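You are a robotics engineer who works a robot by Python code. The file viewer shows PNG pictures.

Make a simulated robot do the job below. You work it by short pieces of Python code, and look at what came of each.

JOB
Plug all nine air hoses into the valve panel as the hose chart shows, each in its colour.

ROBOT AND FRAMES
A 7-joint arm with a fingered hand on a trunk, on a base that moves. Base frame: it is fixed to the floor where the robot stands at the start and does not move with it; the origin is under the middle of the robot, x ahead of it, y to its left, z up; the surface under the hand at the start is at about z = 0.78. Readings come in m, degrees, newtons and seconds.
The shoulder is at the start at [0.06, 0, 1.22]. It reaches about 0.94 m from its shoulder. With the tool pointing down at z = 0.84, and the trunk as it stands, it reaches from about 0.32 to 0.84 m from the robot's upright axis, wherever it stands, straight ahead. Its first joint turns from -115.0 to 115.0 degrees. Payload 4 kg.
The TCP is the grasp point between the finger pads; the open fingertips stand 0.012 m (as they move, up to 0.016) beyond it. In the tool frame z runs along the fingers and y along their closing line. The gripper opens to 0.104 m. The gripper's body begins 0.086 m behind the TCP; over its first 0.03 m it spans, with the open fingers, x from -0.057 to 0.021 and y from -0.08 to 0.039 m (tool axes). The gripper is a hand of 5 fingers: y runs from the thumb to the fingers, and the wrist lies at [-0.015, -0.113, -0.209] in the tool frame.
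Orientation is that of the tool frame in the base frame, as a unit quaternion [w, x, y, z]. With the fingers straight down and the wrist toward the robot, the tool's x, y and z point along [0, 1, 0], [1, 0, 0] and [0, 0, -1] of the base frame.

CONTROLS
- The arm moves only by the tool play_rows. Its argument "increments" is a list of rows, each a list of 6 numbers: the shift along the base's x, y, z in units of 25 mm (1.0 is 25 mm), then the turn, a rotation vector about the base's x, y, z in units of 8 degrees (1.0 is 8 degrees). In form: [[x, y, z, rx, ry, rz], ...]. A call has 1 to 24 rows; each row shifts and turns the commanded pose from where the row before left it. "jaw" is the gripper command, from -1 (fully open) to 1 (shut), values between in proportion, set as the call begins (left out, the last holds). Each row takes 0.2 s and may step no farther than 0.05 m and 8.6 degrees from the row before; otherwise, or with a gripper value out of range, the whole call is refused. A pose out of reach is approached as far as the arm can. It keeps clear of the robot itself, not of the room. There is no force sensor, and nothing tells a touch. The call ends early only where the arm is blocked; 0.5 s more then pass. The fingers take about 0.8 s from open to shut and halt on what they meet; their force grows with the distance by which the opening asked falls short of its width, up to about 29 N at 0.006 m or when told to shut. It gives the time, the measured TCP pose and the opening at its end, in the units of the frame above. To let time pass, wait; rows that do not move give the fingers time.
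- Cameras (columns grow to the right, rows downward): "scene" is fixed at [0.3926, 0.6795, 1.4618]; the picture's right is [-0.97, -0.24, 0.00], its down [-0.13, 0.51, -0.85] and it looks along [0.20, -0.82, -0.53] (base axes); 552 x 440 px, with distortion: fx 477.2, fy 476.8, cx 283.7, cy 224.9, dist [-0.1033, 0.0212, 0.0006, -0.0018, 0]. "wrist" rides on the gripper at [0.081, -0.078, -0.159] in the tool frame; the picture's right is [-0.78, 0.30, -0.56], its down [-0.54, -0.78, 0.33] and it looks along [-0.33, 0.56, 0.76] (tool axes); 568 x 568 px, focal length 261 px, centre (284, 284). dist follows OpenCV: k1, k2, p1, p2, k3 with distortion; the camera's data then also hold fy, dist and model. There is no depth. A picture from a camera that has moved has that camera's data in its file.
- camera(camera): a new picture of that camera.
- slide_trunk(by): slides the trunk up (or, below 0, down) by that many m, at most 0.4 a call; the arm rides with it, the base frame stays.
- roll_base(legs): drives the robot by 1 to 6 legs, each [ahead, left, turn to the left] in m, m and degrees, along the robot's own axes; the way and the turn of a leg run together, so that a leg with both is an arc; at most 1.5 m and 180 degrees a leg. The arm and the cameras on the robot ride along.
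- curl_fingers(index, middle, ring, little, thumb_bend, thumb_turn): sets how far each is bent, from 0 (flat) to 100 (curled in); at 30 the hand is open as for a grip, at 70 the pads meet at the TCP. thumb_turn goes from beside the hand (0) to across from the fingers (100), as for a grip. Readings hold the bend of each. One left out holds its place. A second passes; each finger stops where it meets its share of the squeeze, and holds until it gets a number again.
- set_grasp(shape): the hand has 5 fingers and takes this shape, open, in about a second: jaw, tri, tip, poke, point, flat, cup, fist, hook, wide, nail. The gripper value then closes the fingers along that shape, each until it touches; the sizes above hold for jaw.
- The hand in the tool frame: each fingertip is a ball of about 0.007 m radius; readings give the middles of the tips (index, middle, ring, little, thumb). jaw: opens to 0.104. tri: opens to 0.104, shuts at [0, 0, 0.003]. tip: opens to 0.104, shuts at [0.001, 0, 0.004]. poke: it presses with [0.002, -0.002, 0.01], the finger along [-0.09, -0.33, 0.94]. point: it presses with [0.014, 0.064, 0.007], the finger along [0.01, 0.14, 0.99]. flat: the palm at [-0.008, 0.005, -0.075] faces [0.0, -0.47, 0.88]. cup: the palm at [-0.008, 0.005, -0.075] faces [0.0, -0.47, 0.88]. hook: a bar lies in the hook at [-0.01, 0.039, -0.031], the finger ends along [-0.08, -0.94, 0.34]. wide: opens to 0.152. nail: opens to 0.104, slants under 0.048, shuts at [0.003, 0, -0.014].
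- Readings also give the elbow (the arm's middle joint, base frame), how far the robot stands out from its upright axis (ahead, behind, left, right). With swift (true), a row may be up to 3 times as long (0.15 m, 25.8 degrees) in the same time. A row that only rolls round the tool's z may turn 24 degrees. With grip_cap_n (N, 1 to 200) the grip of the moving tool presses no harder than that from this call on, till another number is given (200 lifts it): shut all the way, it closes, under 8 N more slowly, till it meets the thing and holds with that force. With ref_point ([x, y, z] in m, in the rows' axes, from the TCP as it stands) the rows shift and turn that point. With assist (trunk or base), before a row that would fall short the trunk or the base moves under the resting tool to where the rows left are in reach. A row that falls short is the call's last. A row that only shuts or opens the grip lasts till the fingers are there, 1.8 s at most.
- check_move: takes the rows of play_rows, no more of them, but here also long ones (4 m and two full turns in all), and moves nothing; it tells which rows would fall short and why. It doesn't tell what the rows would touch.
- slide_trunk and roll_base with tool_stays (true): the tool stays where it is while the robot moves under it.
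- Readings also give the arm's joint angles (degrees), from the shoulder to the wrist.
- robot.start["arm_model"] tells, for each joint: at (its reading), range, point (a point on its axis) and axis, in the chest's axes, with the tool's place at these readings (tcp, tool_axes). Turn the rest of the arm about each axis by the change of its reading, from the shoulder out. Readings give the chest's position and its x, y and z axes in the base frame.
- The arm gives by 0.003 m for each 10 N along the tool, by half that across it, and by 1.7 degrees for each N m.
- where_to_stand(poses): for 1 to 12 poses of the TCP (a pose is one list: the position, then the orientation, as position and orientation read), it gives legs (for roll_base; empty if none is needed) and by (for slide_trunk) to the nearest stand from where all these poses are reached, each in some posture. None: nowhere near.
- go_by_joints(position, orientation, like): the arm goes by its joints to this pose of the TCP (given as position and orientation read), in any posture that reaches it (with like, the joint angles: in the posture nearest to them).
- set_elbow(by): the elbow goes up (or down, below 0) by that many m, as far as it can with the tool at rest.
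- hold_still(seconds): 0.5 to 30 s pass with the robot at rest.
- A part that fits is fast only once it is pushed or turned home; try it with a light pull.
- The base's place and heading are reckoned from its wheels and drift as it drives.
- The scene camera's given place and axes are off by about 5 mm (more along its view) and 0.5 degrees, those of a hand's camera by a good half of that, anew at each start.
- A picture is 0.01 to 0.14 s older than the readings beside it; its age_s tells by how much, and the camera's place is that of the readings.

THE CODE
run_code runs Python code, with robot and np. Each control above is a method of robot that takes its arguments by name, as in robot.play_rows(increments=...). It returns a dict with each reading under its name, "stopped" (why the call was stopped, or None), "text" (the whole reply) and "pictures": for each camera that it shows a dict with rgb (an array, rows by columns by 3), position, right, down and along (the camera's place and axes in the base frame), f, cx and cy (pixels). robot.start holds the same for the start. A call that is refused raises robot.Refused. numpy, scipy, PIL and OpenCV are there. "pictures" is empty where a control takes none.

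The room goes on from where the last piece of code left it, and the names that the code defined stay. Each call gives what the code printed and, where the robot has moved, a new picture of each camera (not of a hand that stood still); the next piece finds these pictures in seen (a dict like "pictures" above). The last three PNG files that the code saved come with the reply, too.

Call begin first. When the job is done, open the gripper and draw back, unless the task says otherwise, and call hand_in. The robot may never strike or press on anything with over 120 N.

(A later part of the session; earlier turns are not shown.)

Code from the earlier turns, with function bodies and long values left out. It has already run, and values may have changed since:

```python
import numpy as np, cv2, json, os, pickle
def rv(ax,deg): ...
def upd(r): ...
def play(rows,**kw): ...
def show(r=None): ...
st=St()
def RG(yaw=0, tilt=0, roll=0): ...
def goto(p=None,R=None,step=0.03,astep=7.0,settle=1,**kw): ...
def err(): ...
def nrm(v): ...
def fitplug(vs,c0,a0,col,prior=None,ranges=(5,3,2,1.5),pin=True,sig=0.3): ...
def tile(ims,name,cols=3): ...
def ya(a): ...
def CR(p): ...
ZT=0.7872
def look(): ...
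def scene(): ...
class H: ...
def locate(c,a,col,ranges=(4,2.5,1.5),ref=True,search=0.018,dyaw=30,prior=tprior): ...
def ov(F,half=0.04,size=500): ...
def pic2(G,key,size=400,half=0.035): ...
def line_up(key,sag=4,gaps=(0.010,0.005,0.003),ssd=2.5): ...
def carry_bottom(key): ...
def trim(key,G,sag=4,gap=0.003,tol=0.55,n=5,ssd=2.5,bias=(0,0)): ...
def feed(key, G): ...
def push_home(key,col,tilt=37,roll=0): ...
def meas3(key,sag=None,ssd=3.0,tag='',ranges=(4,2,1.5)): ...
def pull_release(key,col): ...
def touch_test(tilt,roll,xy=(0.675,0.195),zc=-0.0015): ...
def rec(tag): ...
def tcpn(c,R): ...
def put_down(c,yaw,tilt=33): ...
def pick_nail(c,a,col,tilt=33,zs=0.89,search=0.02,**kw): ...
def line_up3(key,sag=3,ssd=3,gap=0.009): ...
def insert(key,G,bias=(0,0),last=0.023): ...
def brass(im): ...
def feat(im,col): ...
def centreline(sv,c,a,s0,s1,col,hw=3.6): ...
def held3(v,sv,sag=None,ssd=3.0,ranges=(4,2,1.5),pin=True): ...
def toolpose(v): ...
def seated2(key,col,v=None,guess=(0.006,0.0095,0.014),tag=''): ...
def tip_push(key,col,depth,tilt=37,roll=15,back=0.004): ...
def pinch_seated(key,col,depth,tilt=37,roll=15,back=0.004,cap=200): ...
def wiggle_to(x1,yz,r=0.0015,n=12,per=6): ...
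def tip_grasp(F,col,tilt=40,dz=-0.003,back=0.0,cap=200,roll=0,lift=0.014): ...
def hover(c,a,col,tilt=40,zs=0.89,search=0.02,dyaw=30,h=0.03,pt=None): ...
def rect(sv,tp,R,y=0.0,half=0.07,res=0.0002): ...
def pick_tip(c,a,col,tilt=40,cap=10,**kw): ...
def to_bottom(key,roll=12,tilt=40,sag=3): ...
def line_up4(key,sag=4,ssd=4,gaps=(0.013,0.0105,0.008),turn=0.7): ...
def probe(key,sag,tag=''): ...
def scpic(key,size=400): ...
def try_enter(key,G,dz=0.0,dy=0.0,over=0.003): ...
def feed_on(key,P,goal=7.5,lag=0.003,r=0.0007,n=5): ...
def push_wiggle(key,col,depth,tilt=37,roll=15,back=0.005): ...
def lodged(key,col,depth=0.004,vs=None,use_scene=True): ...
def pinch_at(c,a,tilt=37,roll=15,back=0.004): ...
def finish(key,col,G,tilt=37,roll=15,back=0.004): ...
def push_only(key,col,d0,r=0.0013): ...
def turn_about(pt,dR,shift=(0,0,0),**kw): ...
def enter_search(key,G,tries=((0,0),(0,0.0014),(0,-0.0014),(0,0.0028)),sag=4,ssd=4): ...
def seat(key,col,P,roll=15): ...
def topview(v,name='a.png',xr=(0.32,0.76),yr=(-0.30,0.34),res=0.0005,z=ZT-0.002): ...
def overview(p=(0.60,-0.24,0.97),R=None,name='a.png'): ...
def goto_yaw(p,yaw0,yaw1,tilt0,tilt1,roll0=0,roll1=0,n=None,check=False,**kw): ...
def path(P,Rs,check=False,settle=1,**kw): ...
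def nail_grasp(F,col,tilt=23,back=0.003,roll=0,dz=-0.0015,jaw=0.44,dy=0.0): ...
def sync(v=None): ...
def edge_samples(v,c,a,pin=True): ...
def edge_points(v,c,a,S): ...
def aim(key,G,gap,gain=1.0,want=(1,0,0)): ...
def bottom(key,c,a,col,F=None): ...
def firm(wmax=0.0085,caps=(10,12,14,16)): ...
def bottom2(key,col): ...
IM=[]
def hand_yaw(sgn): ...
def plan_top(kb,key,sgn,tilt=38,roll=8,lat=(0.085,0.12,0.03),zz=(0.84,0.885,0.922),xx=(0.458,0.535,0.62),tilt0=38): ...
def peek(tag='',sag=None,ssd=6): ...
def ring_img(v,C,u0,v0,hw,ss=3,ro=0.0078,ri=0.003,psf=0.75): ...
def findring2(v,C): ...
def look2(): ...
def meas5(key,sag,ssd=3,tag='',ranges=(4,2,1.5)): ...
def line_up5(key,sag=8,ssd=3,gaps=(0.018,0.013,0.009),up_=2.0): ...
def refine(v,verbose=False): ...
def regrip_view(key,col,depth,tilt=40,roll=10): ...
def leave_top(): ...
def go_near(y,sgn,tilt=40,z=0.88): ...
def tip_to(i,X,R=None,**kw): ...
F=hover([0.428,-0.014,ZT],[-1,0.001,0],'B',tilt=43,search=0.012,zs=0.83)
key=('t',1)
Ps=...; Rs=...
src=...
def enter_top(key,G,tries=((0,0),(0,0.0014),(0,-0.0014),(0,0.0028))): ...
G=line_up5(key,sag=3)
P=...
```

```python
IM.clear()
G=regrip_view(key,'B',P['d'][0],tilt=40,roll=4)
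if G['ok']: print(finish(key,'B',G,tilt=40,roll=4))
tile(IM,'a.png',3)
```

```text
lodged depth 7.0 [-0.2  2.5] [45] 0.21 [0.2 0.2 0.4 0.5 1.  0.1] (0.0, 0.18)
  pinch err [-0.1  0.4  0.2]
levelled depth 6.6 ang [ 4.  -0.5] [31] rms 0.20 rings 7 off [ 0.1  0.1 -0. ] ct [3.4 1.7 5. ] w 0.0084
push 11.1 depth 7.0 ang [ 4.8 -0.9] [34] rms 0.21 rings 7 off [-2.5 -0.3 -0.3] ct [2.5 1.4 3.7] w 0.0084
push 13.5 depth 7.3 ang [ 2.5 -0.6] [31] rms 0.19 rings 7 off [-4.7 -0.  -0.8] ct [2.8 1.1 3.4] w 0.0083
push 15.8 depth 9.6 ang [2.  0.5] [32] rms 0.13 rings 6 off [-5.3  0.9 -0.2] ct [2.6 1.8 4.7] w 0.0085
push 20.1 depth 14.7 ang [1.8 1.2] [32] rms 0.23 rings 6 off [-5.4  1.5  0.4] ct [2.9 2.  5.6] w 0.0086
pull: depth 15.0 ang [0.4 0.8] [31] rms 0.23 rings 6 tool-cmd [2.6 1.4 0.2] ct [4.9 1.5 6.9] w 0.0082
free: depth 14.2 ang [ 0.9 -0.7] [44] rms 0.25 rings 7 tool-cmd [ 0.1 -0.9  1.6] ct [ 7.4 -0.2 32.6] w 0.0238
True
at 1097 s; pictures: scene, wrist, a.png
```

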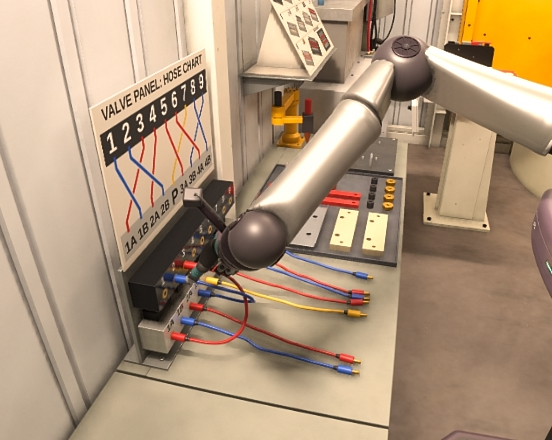

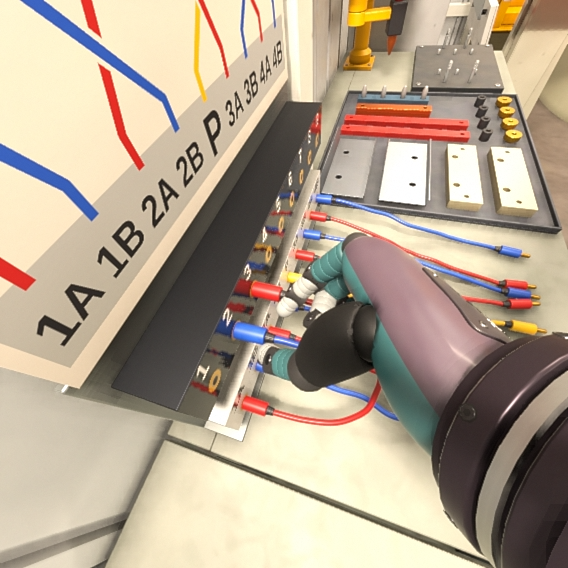

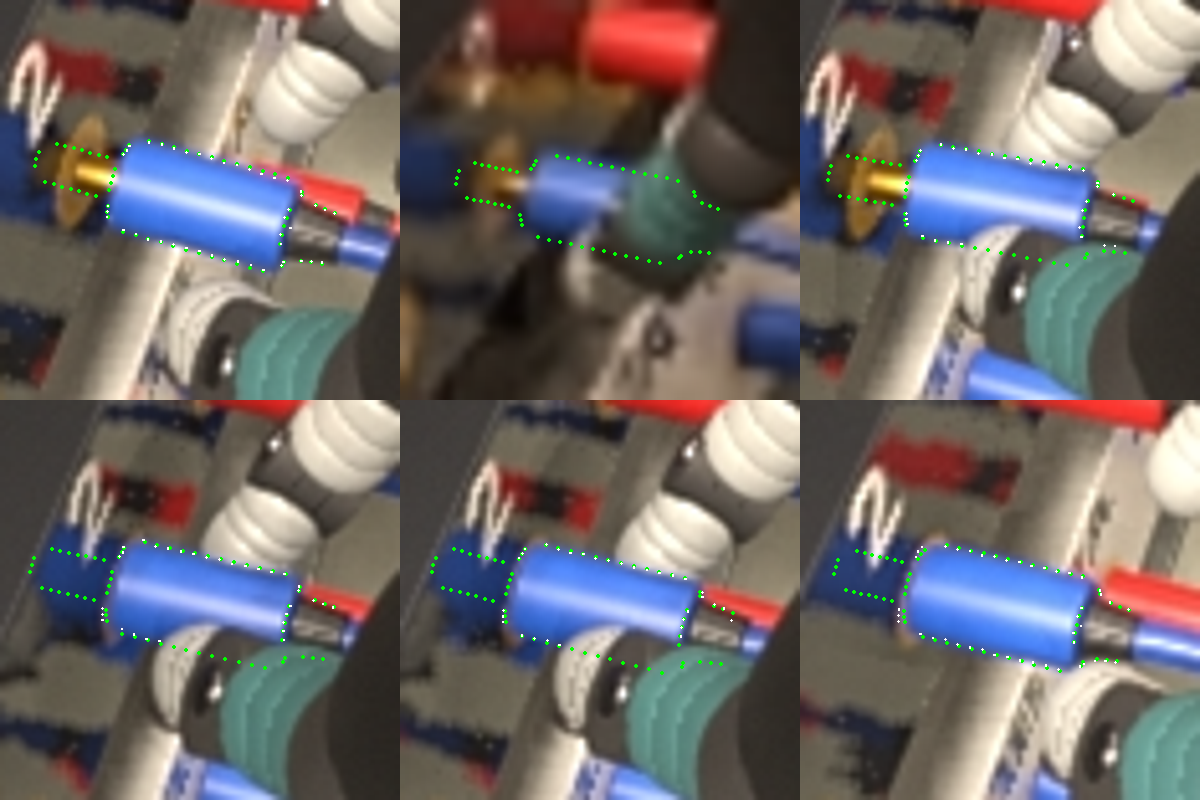

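```python
src='''
def nudge(X,d,off,i=0,Rg=None,hz=0.003):
    Rg=RG(180,40) if Rg is None else Rg; X=np.array([X[0],X[1],ZT]); d=np.array([d[0],d[1],0.])
    tip_to(i,X+[0,0,0.025]-off,Rg,step=0.01,settle=1)
    tip_to(i,X+[0,0,hz]-off,Rg,step=0.004,settle=2); e=err()[0]; print('down',e); IM.append(cv2.resize(look()['rgb'][200:500,150:450],(400,400)))
    if e[2]-off[2]*1e3<3.5:
        tip_to(i,X+[0,0,hz]+d-off,Rg,step=0.003,settle=2); print('swept',err()[0]); IM.append(cv2.resize(look()['rgb'][200:500,150:450],(400,400)))
        goto(st.pc-nrm(d)*0.003,step=0.004,settle=0)
    goto(st.pc+[0,0,0.03],step=0.01,settle=0)
'''
open('lib34.py','w').write(src); exec(src)
IM.clear()
leave_top(); go_near(0.07,1,43)
F=hover([0.428,0.077,ZT],[-1,0.001,0],'B',tilt=43,search=0.012)
F2=locate([0.428,0.049,ZT],[-1,0.05,0],'R',search=0.012); IM.append(ov(F2,size=400))
if F['ok'] and F2['ok']:
    X=(F['c']-0.03*F['a']+F2['c']-0.03*F2['a'])/2; print(X)
    nudge(X,(0,-0.022),F['off'])
    F=hover(F['c'],F['a'],'B',tilt=43,search=0.012,zs=0.83)
    F2=locate(F2['c']+[0,-0.025,0],[-1,0,0],'R',search=0.025); IM.append(ov(F2,size=400))
tile(IM,'a.png',3)
```

```text
{'t': 1108.0, 'position': [0.4481, 0.069, 0.8798], 'orientation': [-0.368, -0.002, 0.93, 0.0], 'grip_width': 0.0237, 'bend': [60.0, 93.0, 95.0, 96.0, 62.0, 100.0], 'joint angles': [31.8, 88.3, 49.6, 68.6, -16.8, 78.3, -69.4], 'elbow': [0.3594, -0.1824, 1.2297]}
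(array([-1.9, -1. , -0.2]), array([0.08, 0.18, 0.21]))
locate 0.74 [0.4274 0.0772 0.7871] [176.8  -0. ] [44] 0.18 off [-0.8 -0.3  0.3]
locate 0.92 [0.4276 0.0495 0.7871] [172.3  -0.1] [54] 0.2 off [-0.8 -0.3  0.3]
[0.4573 0.0605 0.7872]
down [-0.9 -0.9  0.5]
swept [-0.6  0.5  0.1]
locate 0.73 [0.4278 0.0772 0.7872] [176.5  -0.2] [44] 0.21 off [-0.5 -0.2  0.3]
locate 0.95 [0.429  0.0176 0.7872] [172.8  -0.3] [59] 0.2 off [-0.5 -0.2  0.3]
at 1119 s; pictures: scene, wrist, a.png
```

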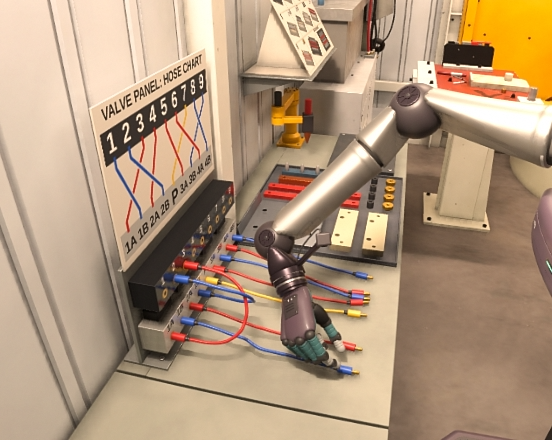

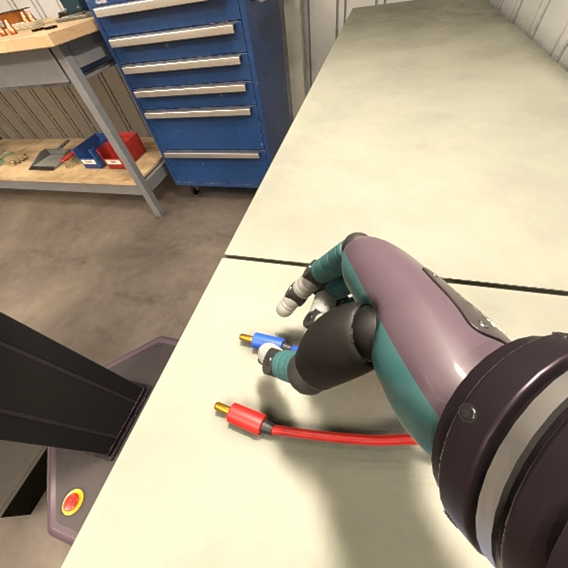

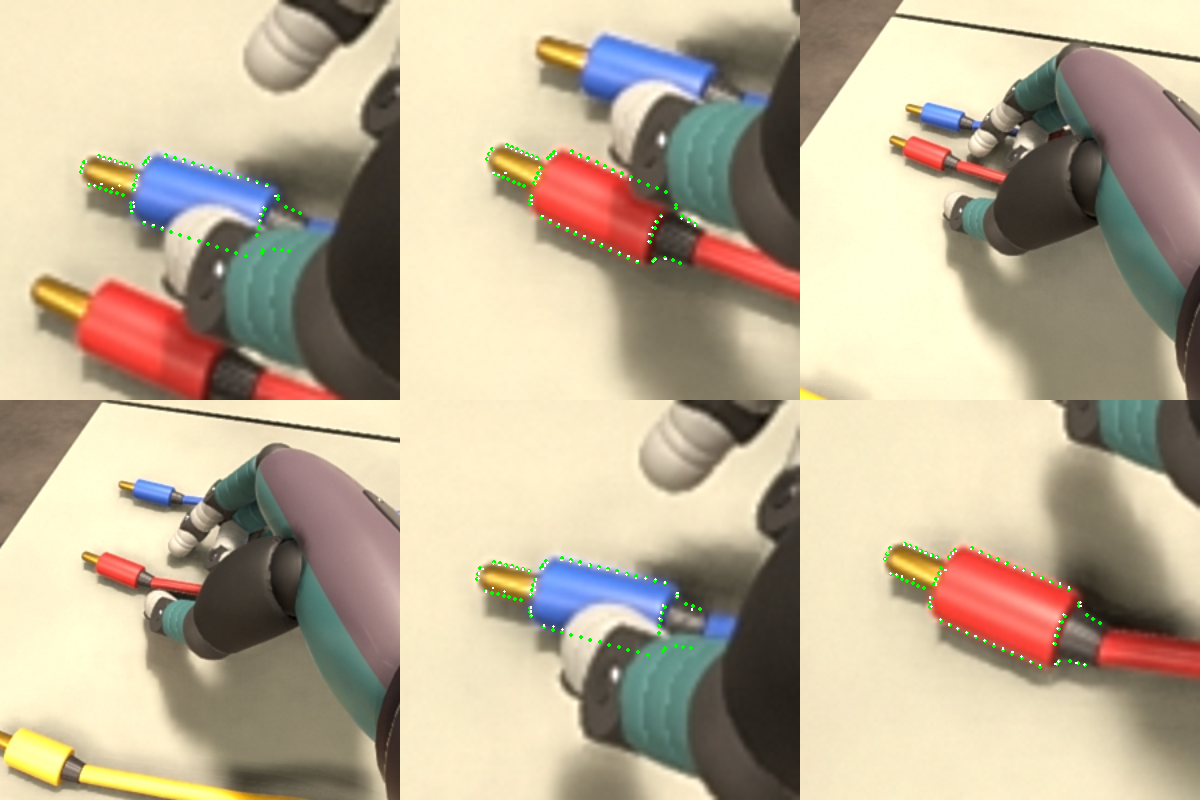

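```python
src='''
def carry(kb,key,sgn,tilt,roll,**kw):
    Ps,Rs=plan_top(kb,key,sgn,tilt=tilt,tilt0=tilt,roll=roll,**kw)
    t=path(Ps,Rs,check=True)
    if not t.startswith('every'): print(t); return False
    for a,b in ((0,12),(12,23),(23,34),(34,44)):
        r=path(Ps[a:b],Rs[a:b],settle=2); G=peek('q%d'%b)
        if r['stopped'] or not G['ok']: return False
    return G
'''
open('lib35.py','w').write(src); exec(src)
IM.clear(); key=('t',0)
G=tip_grasp(F,'B',41,dz=-0.0015,cap=10,back=0.0015); IM.append(ov(G,size=400))
if G['ok']:
    G=carry(1,key,1,41,4,zz=(0.835,0.885,0.935),xx=(0.458,0.53,0.61))
tile(IM,'a.png',3); show()
```

```text
grasp: touch [-0.   0.7  2.8] tip h [0.6 2.9] c0 [ 1.2 -0.8  6.1] w 0.0057 ct [-0.3  1.5  6.6] tips above plug 3.2 ang [-179.     0.6] [49] 0.21 True
q12 ct [0.2 0.8 5.5] at [0.7682 0.0533 0.638 ] ang [128.3   1.4] sag 1.3 [48] 0.19 w 0.007 q [44.4, 90.8, 49.4, 95.0, -6.8, 23.3, -51.8]
q23 ct [0.1 0.9 5.3] at [0.8073 0.0213 0.5897] ang [83.6  4.9] sag 4.9 [45] 0.2 w 0.0071 q [43.3, 91.0, 56.6, 112.5, 7.5, -31.8, -35.9]
q34 ct [-0.6  0.9  6. ] at [ 0.8236 -0.0208  0.5667] ang [38.7  6.6] sag 6.5 [45] 0.19 w 0.0074 q [32.7, 91.5, 69.7, 109.2, 27.9, -77.4, -19.2]
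q44 ct [0.1 0.7 6. ] at [ 0.8303 -0.0008  0.5573] ang [-2.2  6.6] sag 7.1 [50] 0.28 w 0.0068 q [15.0, 97.7, 78.9, 79.6, 39.5, -100.1, -6.0]
{'t': 1138.2, 'position': [0.6818, 0.1162, 0.9392], 'orientation': [-0.028, 0.937, -0.027, 0.346], 'grip_width': 0.0068, 'bend': [65.0, 99.0, 100.0, 100.0, 68.0, 100.0], 'joint angles': [15.0, 97.7, 78.9, 79.6, 39.5, -100.1, -6.0], 'elbow': [0.3945, -0.0881, 1.1729]}
at 1138 s; pictures: scene, wrist, a.png
```

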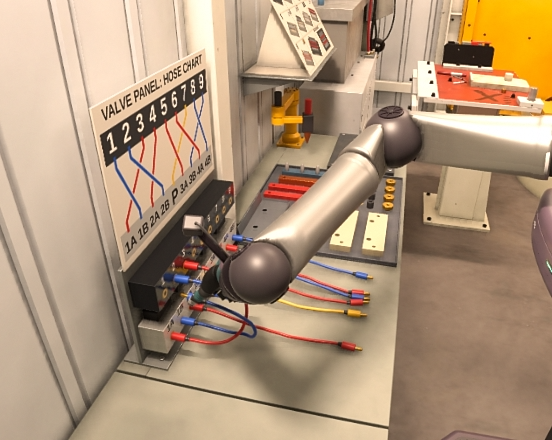

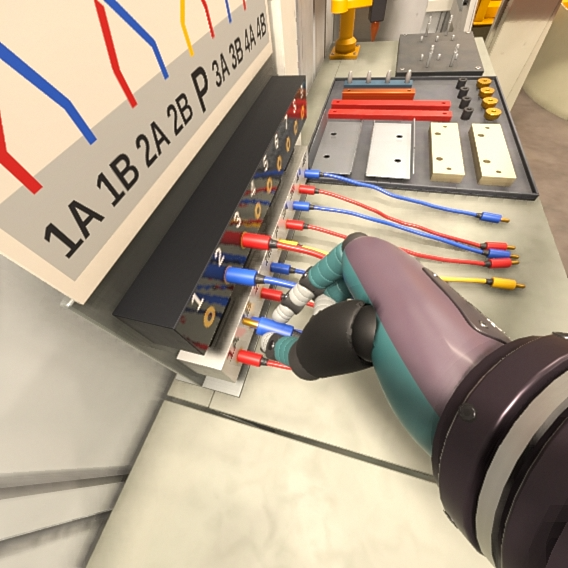

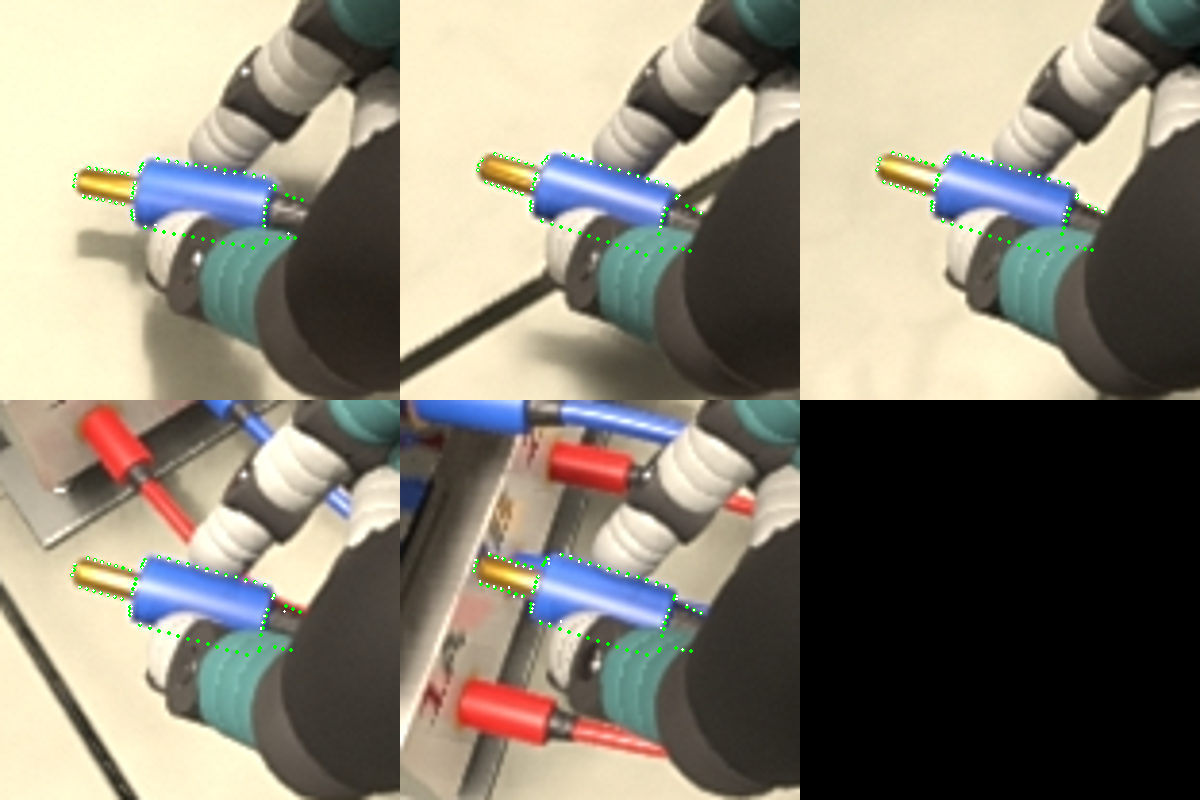

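```python
IM.clear()
r=upd(robot.set_elbow(by=0.17)); show(); print(err())
goto(st.pc+[-0.002,0,0],step=0.002,settle=1); goto(st.pc+[0.003,0,0],step=0.002,settle=2)
G=line_up5(key,sag=7)
P=enter_top(key,G)
if P is not None:
    H.ins[2]+=0.0003; P=feed_on(key,P,goal=6.5); IM.append(scpic(key))
tile(IM,'a.png',3)
```

```text
{'t': 1139.5, 'position': [0.6818, 0.1163, 0.939], 'orientation': [-0.027, 0.937, -0.027, 0.346], 'grip_width': 0.0041, 'bend': [64.0, 99.0, 100.0, 100.0, 69.0, 100.0], 'joint angles': [11.2, 90.1, 65.1, 78.1, 51.4, -91.3, 2.4], 'elbow': [0.4043, -0.0679, 1.2404]}
(array([ 0.5, -0.3, -1.6]), array([-0.01,  0.15,  0.32]))
A tip-port [-27.8  -2.1   3.2] ang [-4.   5.7] sag 6.4 [48] rms 0.25 rings 6 ct [0.  1.  6.4] off [-0.7 -0.7  0.1] scene [-0.1, 0.6] w 0.0042 tilt 41
B0 tip-port [-18.4   0.6   0.7] ang [-0.7  2.2] sag 5.2 [43] rms 0.26 rings 6 ct [-0.3  0.6  5.4] off [-0.3 -0.7  0.6] scene [0.3, 0.4] w 0.0073 tilt 38
B1 tip-port [-13.3   0.7  -1.3] ang [-1.   0.5] sag 3.5 [45] rms 0.25 rings 6 ct [-0.5  0.6  5.2] off [-0.3  0.  -0. ] scene [0.6, 0.7] w 0.0073 tilt 38
B2 tip-port [-8.  -0.5  1.7] ang [-2.1  3.8] sag 6.8 [44] rms 0.29 rings 6 ct [-0.2  0.4  5.7] off [ 0.2 -0.1  0.4] scene [-0.5, 0.4] w 0.0067 tilt 38
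  feed enter [-0.2  1.5  2. ] ang [1.9 4.2] [7] rings 6 ct [-0.8  0.4  2.1] off [-0.3 -0.2 -0.4] w 0.0
at 1149 s; pictures: scene, wrist, a.png
```

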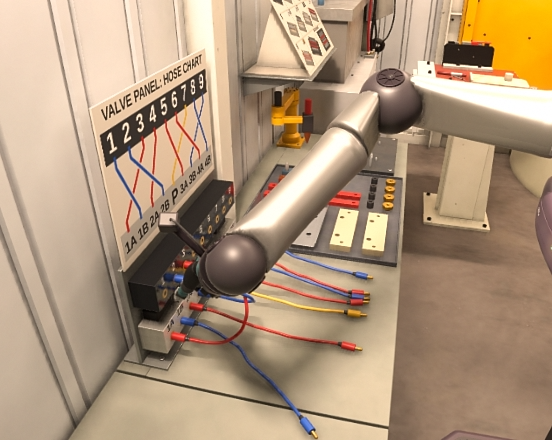

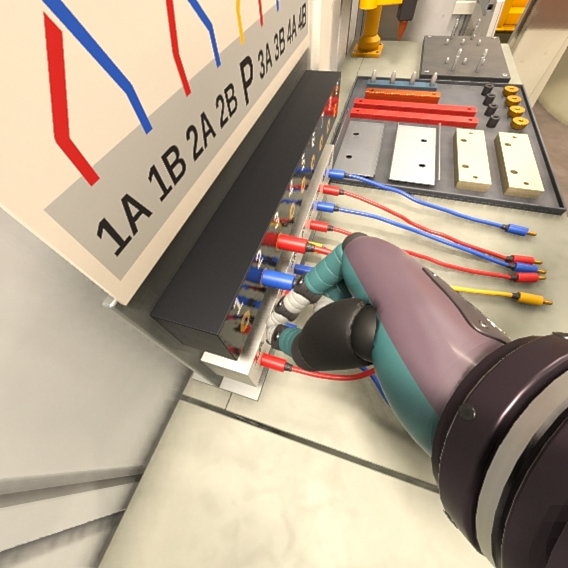

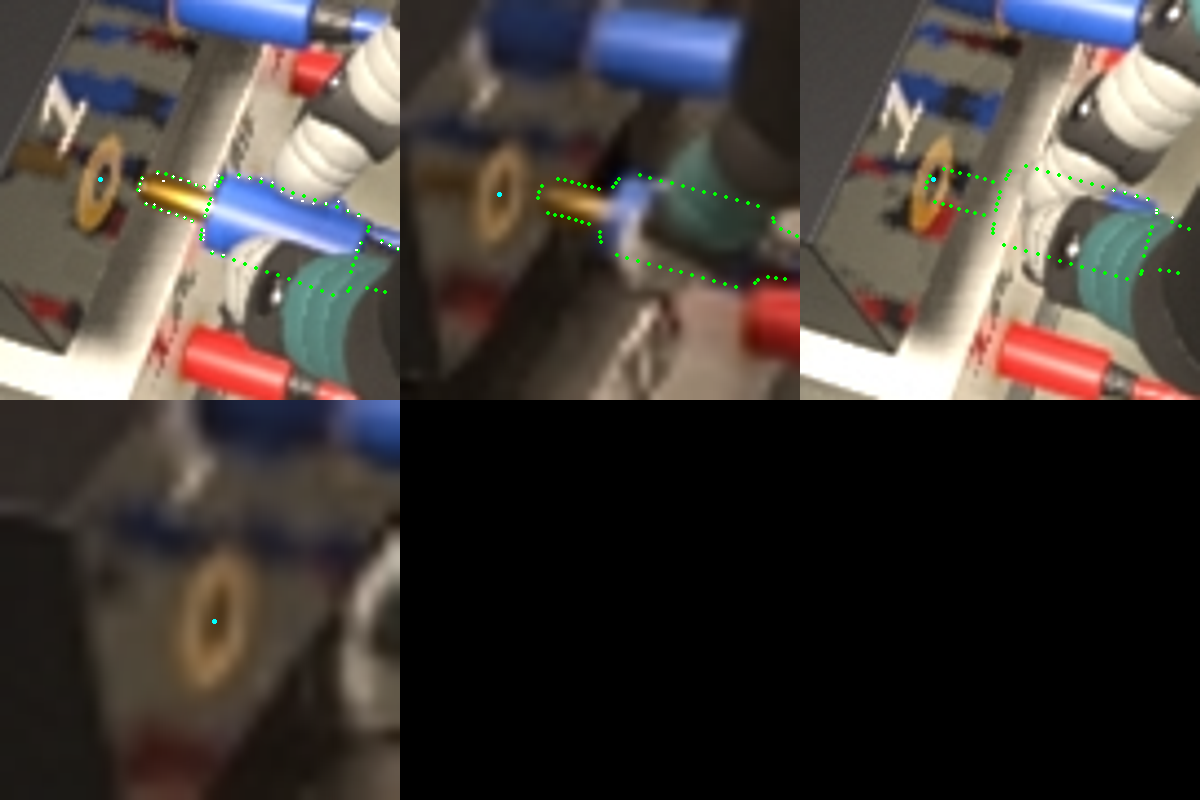

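```python
IM.clear()
goto(st.pc+[-0.02,0,0.01],step=0.006,settle=0); play([[0]*6]*2,jaw=0.54)
leave_top()
goto_yaw([0.52,0.10,0.98],0,90,32,34,settle=1)
sv=scene(); topview(sv,'b.png',yr=(-0.26,0.38)); show()
```

```text
{'t': 1157.9, 'position': [0.5204, 0.0972, 0.9809], 'orientation': [-0.207, 0.674, 0.678, 0.208], 'grip_width': 0.0208, 'bend': [60.0, 93.0, 95.0, 96.0, 62.0, 100.0], 'joint angles': [52.0, 64.7, 55.5, 119.0, 17.3, -14.0, -37.2], 'elbow': [0.253, -0.2488, 1.3724]}
at 1158 s; pictures: scene, wrist, b.png
```

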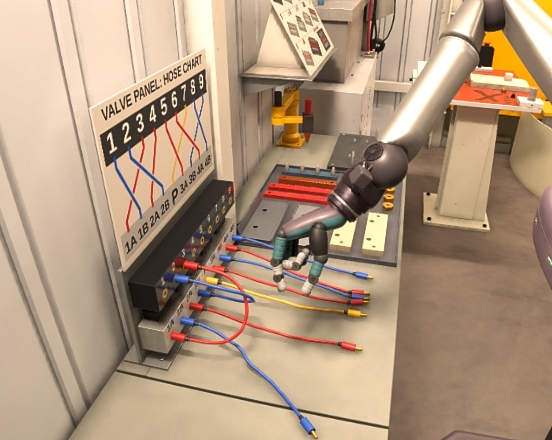

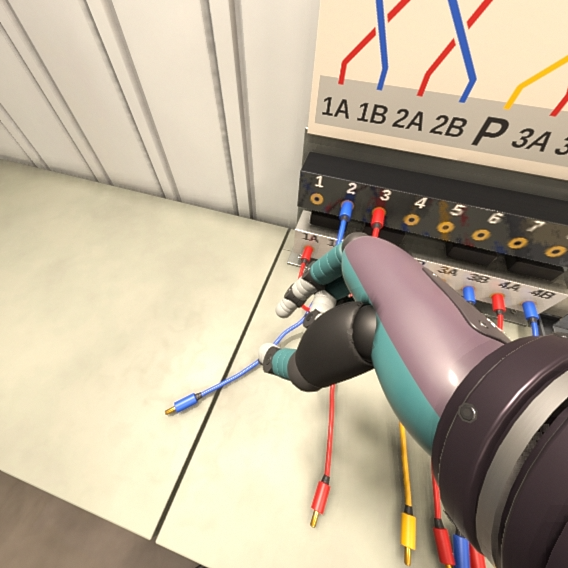

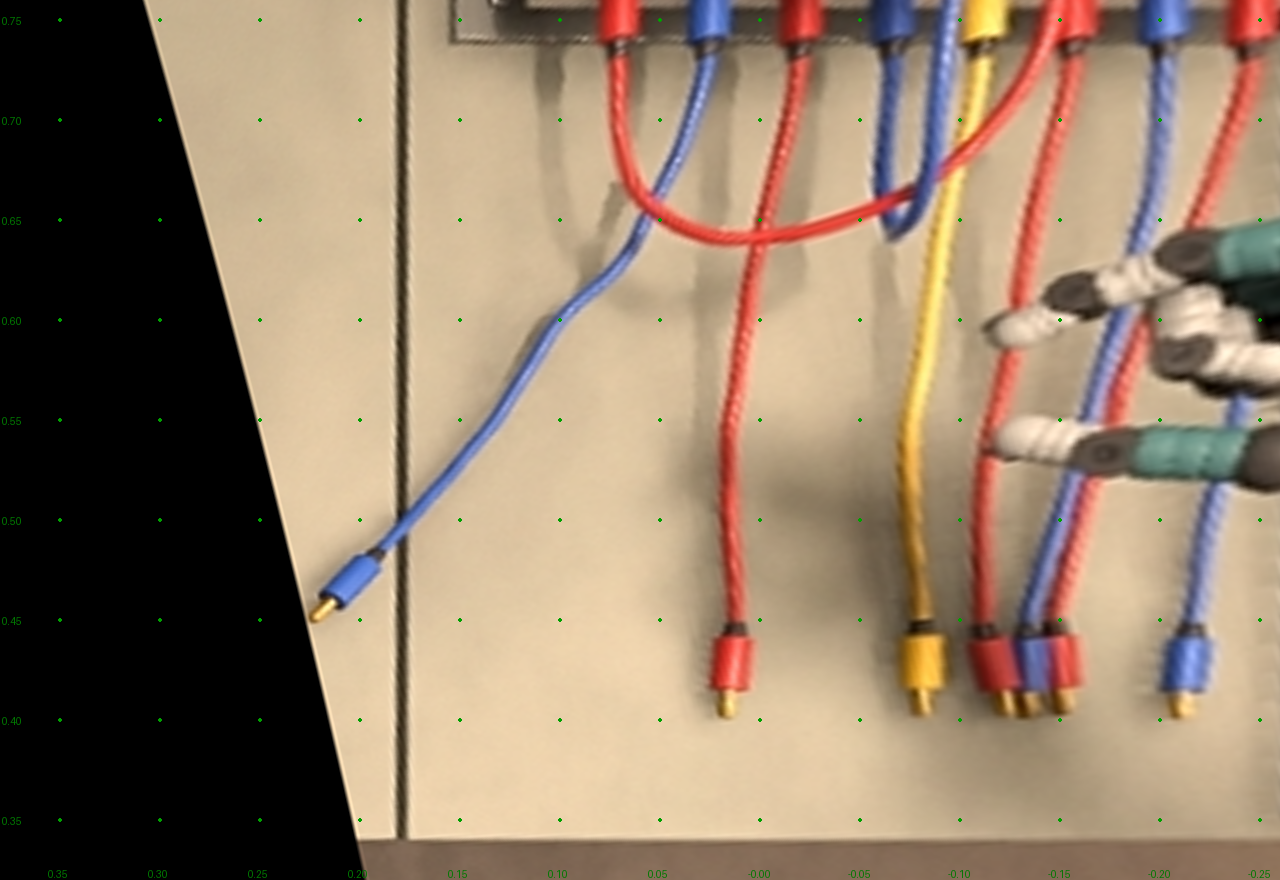

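```python
IM.clear()
goto_yaw([0.48,0.195,0.88],90,136,34,40,settle=1)
F=hover([0.469,0.207,ZT],rv([0,0,1],136)@np.array([1.,0,0]),'B',tilt=40,search=0.015)
if F['ok']:
    G=tip_grasp(F,'B',40,dz=-0.002,cap=10,back=0.0015,roll=-4); IM.append(ov(G,size=400)); print(st.r['fingertips'])
tile(IM,'a.png',3); show()
```

```text
locate 0.80 [0.4697 0.2074 0.7871] [135.1  -0.3] [50] 0.24 off [-0.8 -0.8 -0.4]
grasp: touch [-0.9 -2.8  4.5] tip h [1.4 2.8] c0 [ 0.7 -0.8  5.9] w 0.0037 ct [-0.  -1.3  6.3] tips above plug 2.3 ang [138.1  -1.6] [49] 0.18 True
[[0.0014, 0.0094, 0.0051], [-0.0092, -0.0033, -0.0563], [-0.0249, -0.0048, -0.0636], [-0.0372, -0.0047, -0.0708], [0.0018, -0.0125, 0.0041]]
{'t': 1168.2, 'position': [0.4735, 0.2042, 0.8042], 'orientation': [-0.308, 0.346, 0.872, 0.16], 'grip_width': 0.0037, 'bend': [65.0, 99.0, 100.0, 100.0, 67.0, 100.0], 'joint angles': [36.2, 98.3, 49.3, 85.8, -1.1, 23.5, -62.5], 'elbow': [0.3388, -0.2053, 1.1772]}
at 1168 s; pictures: scene, wrist, a.png
```

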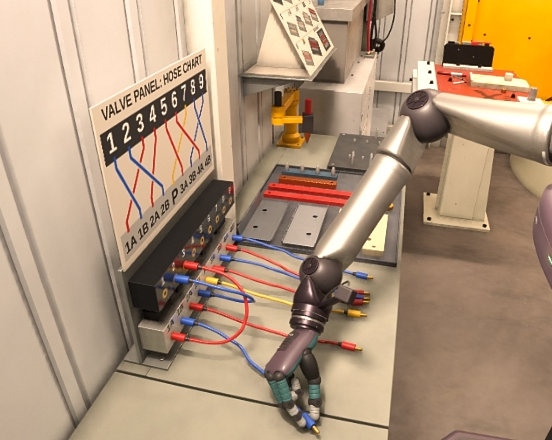

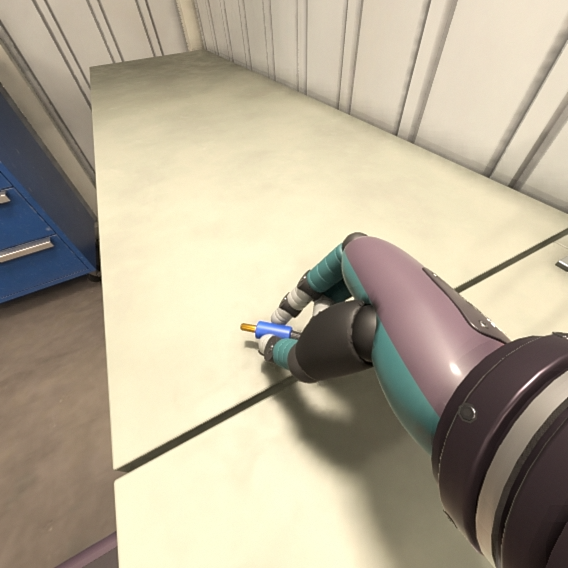

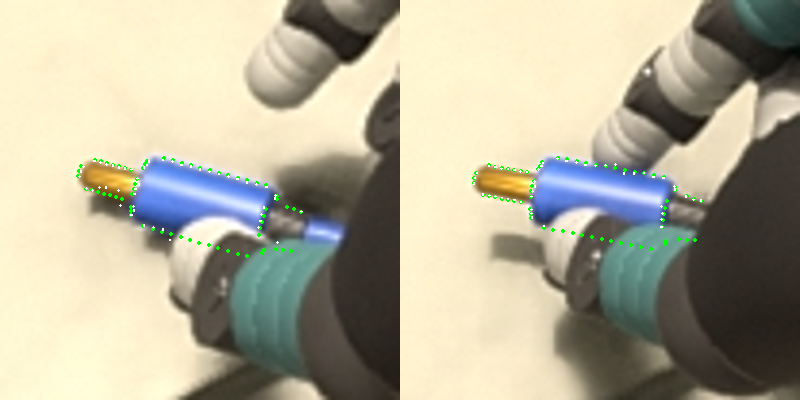

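```python
IM.clear()
goto(st.pc+[0.004,-0.004,0.02],step=0.008,settle=0)
Rg=RG(172.8,40); 
goto_yaw(np.array([0.445,0.06,0.83])-Rg@H.ct,hand_yaw(1),172.8,40,40,-4,0,settle=2)
G=peek('over')
F2=locate([0.429,0.0176,ZT],rv([0,0,1],173)@np.array([1.,0,0]),'R',search=0.012); IM.append(ov(F2,size=400))
tile(IM,'a.png',3); show()
```

```text
over ct [ 1.  -2.2  6.2] at [0.8946 0.0185 0.4464] ang [171.9  13.7] sag 13.5 [47] 0.2 w 0.0061 q [33.2, 90.3, 43.4, 69.2, -12.2, 68.8, -74.1]
locate 0.97 [0.4278 0.0178 0.7871] [173.3  -0.1] [58] 0.24 off [-1.2 -1.5  1.3]
{'t': 1171.6, 'position': [0.4481, 0.0583, 0.8359], 'orientation': [-0.343, 0.058, 0.938, 0.02], 'grip_width': 0.0061, 'bend': [67.0, 99.0, 100.0, 100.0, 67.0, 100.0], 'joint angles': [33.2, 90.3, 43.4, 69.2, -12.2, 68.8, -74.1], 'elbow': [0.3527, -0.1914, 1.2239]}
at 1172 s; pictures: scene, wrist, a.png
```

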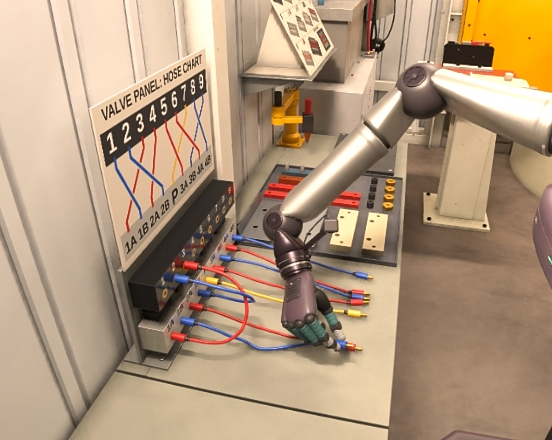

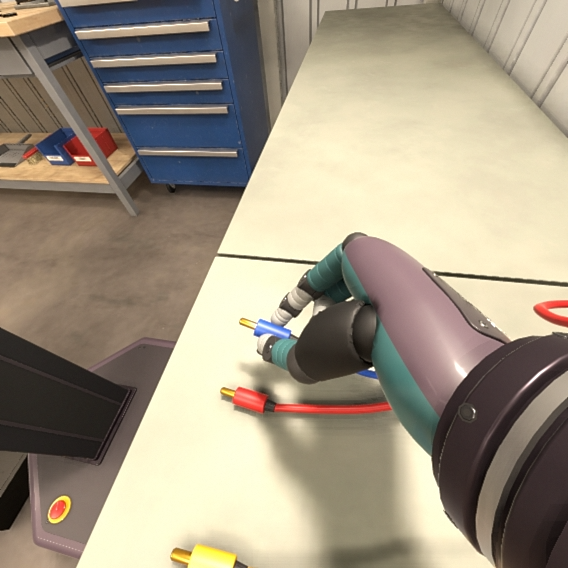

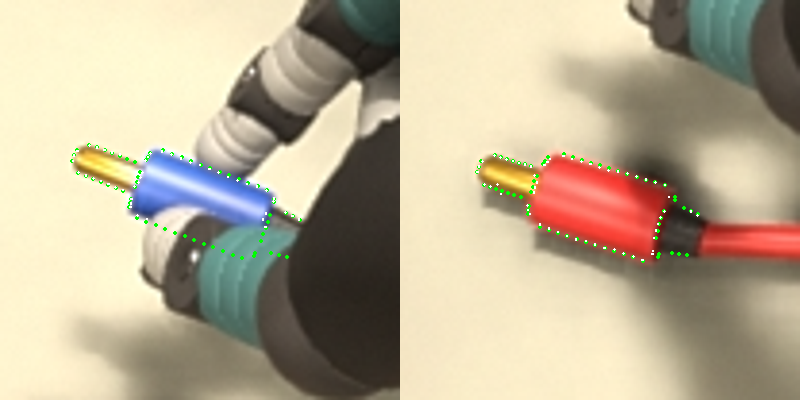

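```python
src='''
def tipmid(v=None):
    t=np.array(st.r['fingertips']); return (t[0]+t[4])/2
def rest_on(F2,back=0.004,tilt=40,h0=0.014,press=0.0015):
    a=nrm(F2['a']*[1,1,0]); Rg=RG(ya(a)[0],tilt); X=F2['c']-back*a; X[2]=ZT+h0
    tm=tipmid(); tm[1]=(tm[1]+H.ct[1])/2; p=X-Rg@tm-F2['off']
    goto(p+[0,0,0.018],Rg,step=0.008,settle=0); goto(p+[0,0,0.009],step=0.004,settle=2); peek('above')
    goto(p+[0,0,0.0015],step=0.002,settle=1); play([[0]*6]*2,grip_cap_n=4)
    goto(p+[0,0,-press],step=0.001,settle=2); v=look()
    print('tip h',(((v['tp']+v['tips'][[0,4]]@v['tR'].T)[:,2]-ZT-h0)*1e3).round(1),'off',((v['tp']-st.pc-F2['off'])*1e3).round(1))
    H.at=H.at0.copy(); H.ct=H.ct+Rg.T@[0,0,0.002]; G=peek('pressed',0,3); print('plug z',round((G['c'][2]-ZT)*1e3,1),'tips above %.1f'%((H.tm-G['ct'])@(Rg.T@[0,0,1])*1e3))
    return G
'''
open('lib36.py','w').write(src); exec(src)
IM.clear()
G=rest_on(F2,back=0.005)
tile(IM,'a.png',3)
```

```text
above ct [-0.2 -2.   6.6] at [ 0.8015 -0.0402  0.5966] ang [175.8   3.6] sag 3.3 [44] 0.26 w 0.0061 q [36.0, 92.7, 41.1, 66.7, -13.6, 70.9, -78.4]
tip h [0.4 5.3] off [2.1 0.9 3.1]
pressed ct [ 2.3 -1.8  5.4] at [0.7323 0.0363 0.68  ] ang [171.4  -2.4] sag -2.9 [43] 0.22 w 0.0053 q [35.5, 93.8, 40.9, 65.2, -13.5, 71.4, -78.8]
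plug z 14.3 tips above 2.5
at 1181 s; pictures: scene, wrist, a.png
```

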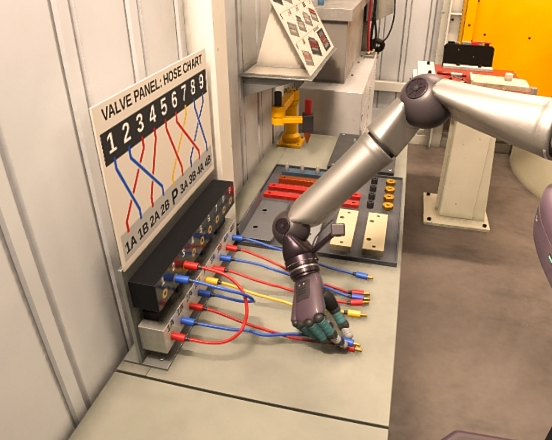

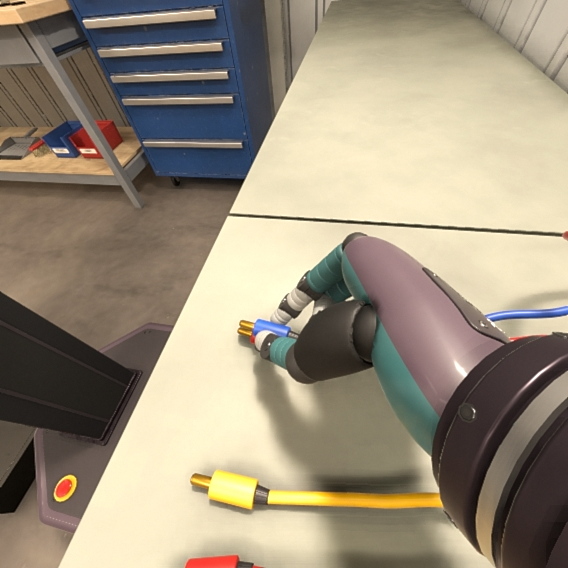

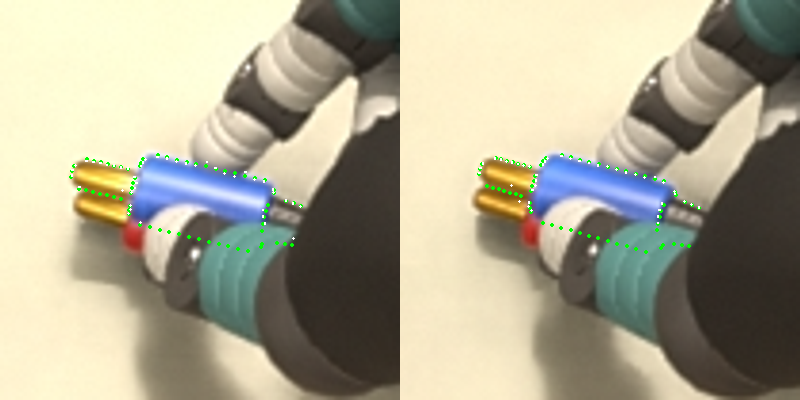

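```python
IM.clear(); print(st.r['fingertips'])
goto(st.pc+[0,0,0.001],step=0.001,settle=0)
play([[0]*6]*4,jaw=0.78); v=look(); print(st.r['grip_width'],st.r['fingertips'][0],st.r['fingertips'][4],(((v['tp']+v['tips'][[0,4]]@v['tR'].T)[:,2]-ZT-0.014)*1e3).round(1))
G=fitplug([v],G['c'],G['a'],'B',ranges=(5,3,1.5),prior=lambda c,a:[(c[2]-ZT-0.014)/0.002]); G['v']=v; IM.append(ov(G,size=400)); print(G['c'],ya(G['a']),G['n'],v['tR'].T@(G['c']-v['tp']))
tile(IM,'a.png',3)
```

```text
[[0.0017, 0.0087, 0.0048], [-0.0083, -0.0034, -0.0558], [-0.0246, -0.0048, -0.0633], [-0.036, -0.008, -0.0672], [0.0066, -0.0128, 0.0025]]
0.0143 [0.0008, 0.0116, 0.0027] [0.0002, -0.0129, 0.0024] [-1.1 -1.3]
[0.4342 0.02   0.8029] [179.5   1.9] [51] [0.0036 0.0003 0.0014]
at 1184 s; pictures: scene, wrist, a.png
```

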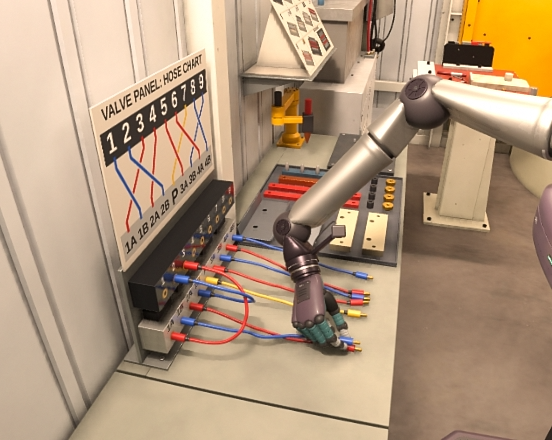

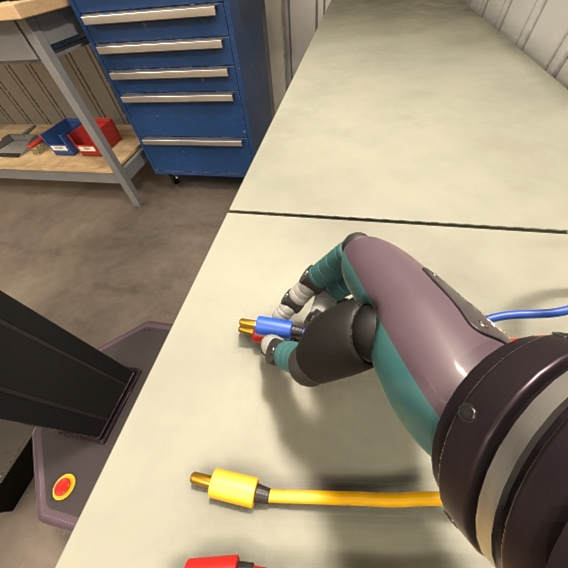

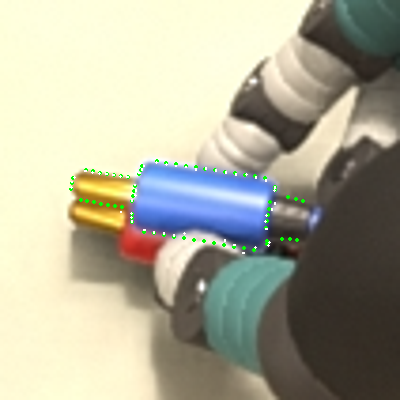

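```python
IM.clear()
goto(st.pc+[0,0,0.002],step=0.001,settle=1)
play([[0]*6],jaw=1,grip_cap_n=6); play([[0]*6]*1); play([[0]*6]*3,grip_cap_n=12)
H.ct=np.array([0.0025,-0.0005,0.004]); H.at=H.at0.copy(); G=peek('closed',0,3); Rg=st.Rc
print('tips above %.1f'%((H.tm-G['ct'])@(Rg.T@[0,0,1])*1e3),st.r['fingertips'][0],st.r['fingertips'][4])
play([[0]*6]*4,grip_cap_n=200); G=peek('full',0,3)
print('tips above %.1f'%((H.tm-G['ct'])@(Rg.T@[0,0,1])*1e3),st.r['fingertips'][0],st.r['fingertips'][4])
goto(st.pc+[0.002,0,0.015],step=0.004,settle=3); G=peek('lifted',0,3)
print('tips above %.1f'%((H.tm-G['ct'])@(Rg.T@[0,0,1])*1e3),st.r['fingertips'][0],st.r['fingertips'][4])
tile(IM,'a.png',3)
```

```text
closed ct [ 4.3 -0.2  0.4] at [ 0.7629 -0.0673  0.643 ] ang [177.3   0.1] sag -0.1 [58] 0.26 w 0.0063 q [35.7, 93.7, 40.8, 65.7, -13.7, 70.9, -78.9]
tips above -5.1 [0.0008, 0.0111, 0.0042] [0.0003, -0.012, 0.0036]
full ct [ 4.7 -1.1 -1.2] at [ 0.7604 -0.1139  0.6393] ang [-180.     0.2] sag -0.1 [51] 0.22 w 0.0059 q [35.7, 93.7, 40.8, 65.7, -13.7, 70.9, -78.9]
tips above -6.3 [0.0013, 0.009, 0.0038] [-0.001, -0.0121, 0.0026]
lifted ct [ 4.  -0.4  0.2] at [ 0.7675 -0.1212  0.6294] ang [-179.6    0.9] sag 0.6 [59] 0.19 w 0.0059 q [36.1, 91.8, 41.2, 67.2, -13.2, 71.2, -78.1]
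tips above -5.0 [0.0013, 0.009, 0.0038] [-0.0012, -0.0101, 0.0029]
at 1190 s; pictures: scene, wrist, a.png
```

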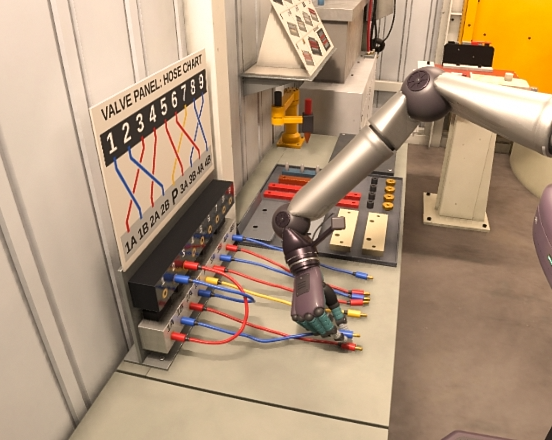

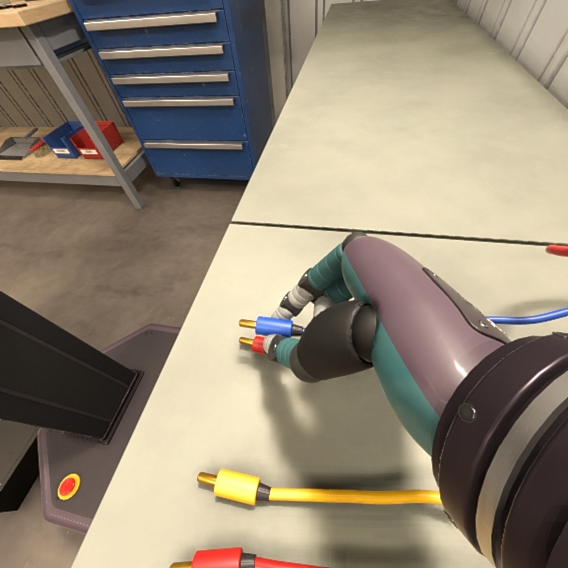

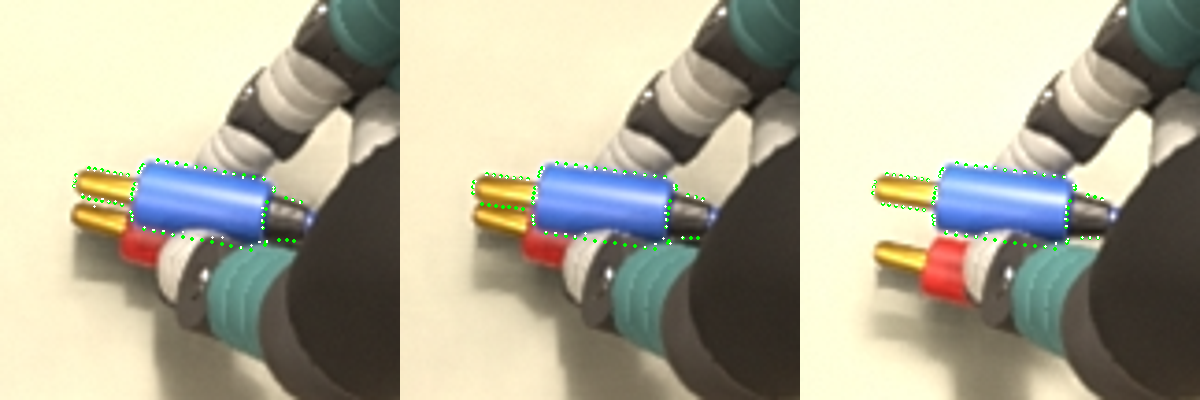

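```python
IM.clear()
upd(robot.hold_still(seconds=2)); G=peek('wait',0,3)
goto(st.pc+[0.005,0.02,0.0],step=0.01,settle=1); G=peek('moved',0,3)
print('tips above %.1f'%((H.tm-G['ct'])@(st.Rc.T@[0,0,1])*1e3),st.r['fingertips'][0],st.r['fingertips'][4])
if G['ok']:
    H.at0=H.at.copy()
    G=carry(1,key,1,40,4,zz=(0.84,0.885,0.935),xx=(0.458,0.53,0.61))
tile(IM,'a.png',3); show()
```

```text
wait ct [ 4.1 -0.4  0.1] at [ 0.7695 -0.122   0.6269] ang [-179.5    1.1] sag 0.8 [59] 0.19 w 0.0059 q [36.1, 91.8, 41.2, 67.2, -13.2, 71.2, -78.1]
moved ct [ 4.  -0.4  0.1] at [ 0.7808 -0.1185  0.6135] ang [-179.7    2.2] sag 1.8 [60] 0.19 w 0.0059 q [33.9, 92.2, 41.8, 66.9, -12.6, 70.1, -76.7]
tips above -5.0 [0.0013, 0.009, 0.0038] [-0.0012, -0.0101, 0.0029]
q12 ct [ 4.5 -0.3 -0.2] at [ 0.7787 -0.1023  0.619 ] ang [135.1   1.5] sag -0.3 [60] 0.24 w 0.0059 q [42.9, 89.9, 46.8, 95.8, 1.7, 19.5, -58.8]
q23 ct [-1.8 -0.2  2.9] at [ 0.7577 -0.0462  0.651 ] ang [86.3 -0.5] sag -2.5 [11] 0.28 w 0.0002 q [45.0, 96.9, 59.2, 111.2, 10.9, -34.5, -44.8]
{'t': 1199.1, 'position': [0.5309, 0.1903, 0.8826], 'orientation': [-0.23, 0.7, 0.626, 0.255], 'grip_width': 0.0002, 'bend': [69.0, 94.0, 97.0, 98.0, 70.0, 100.0], 'joint angles': [45.0, 96.9, 59.2, 111.2, 10.9, -34.5, -44.8], 'elbow': [0.3052, -0.2444, 1.1852]}
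at 1199 s; pictures: scene, wrist, a.png
```

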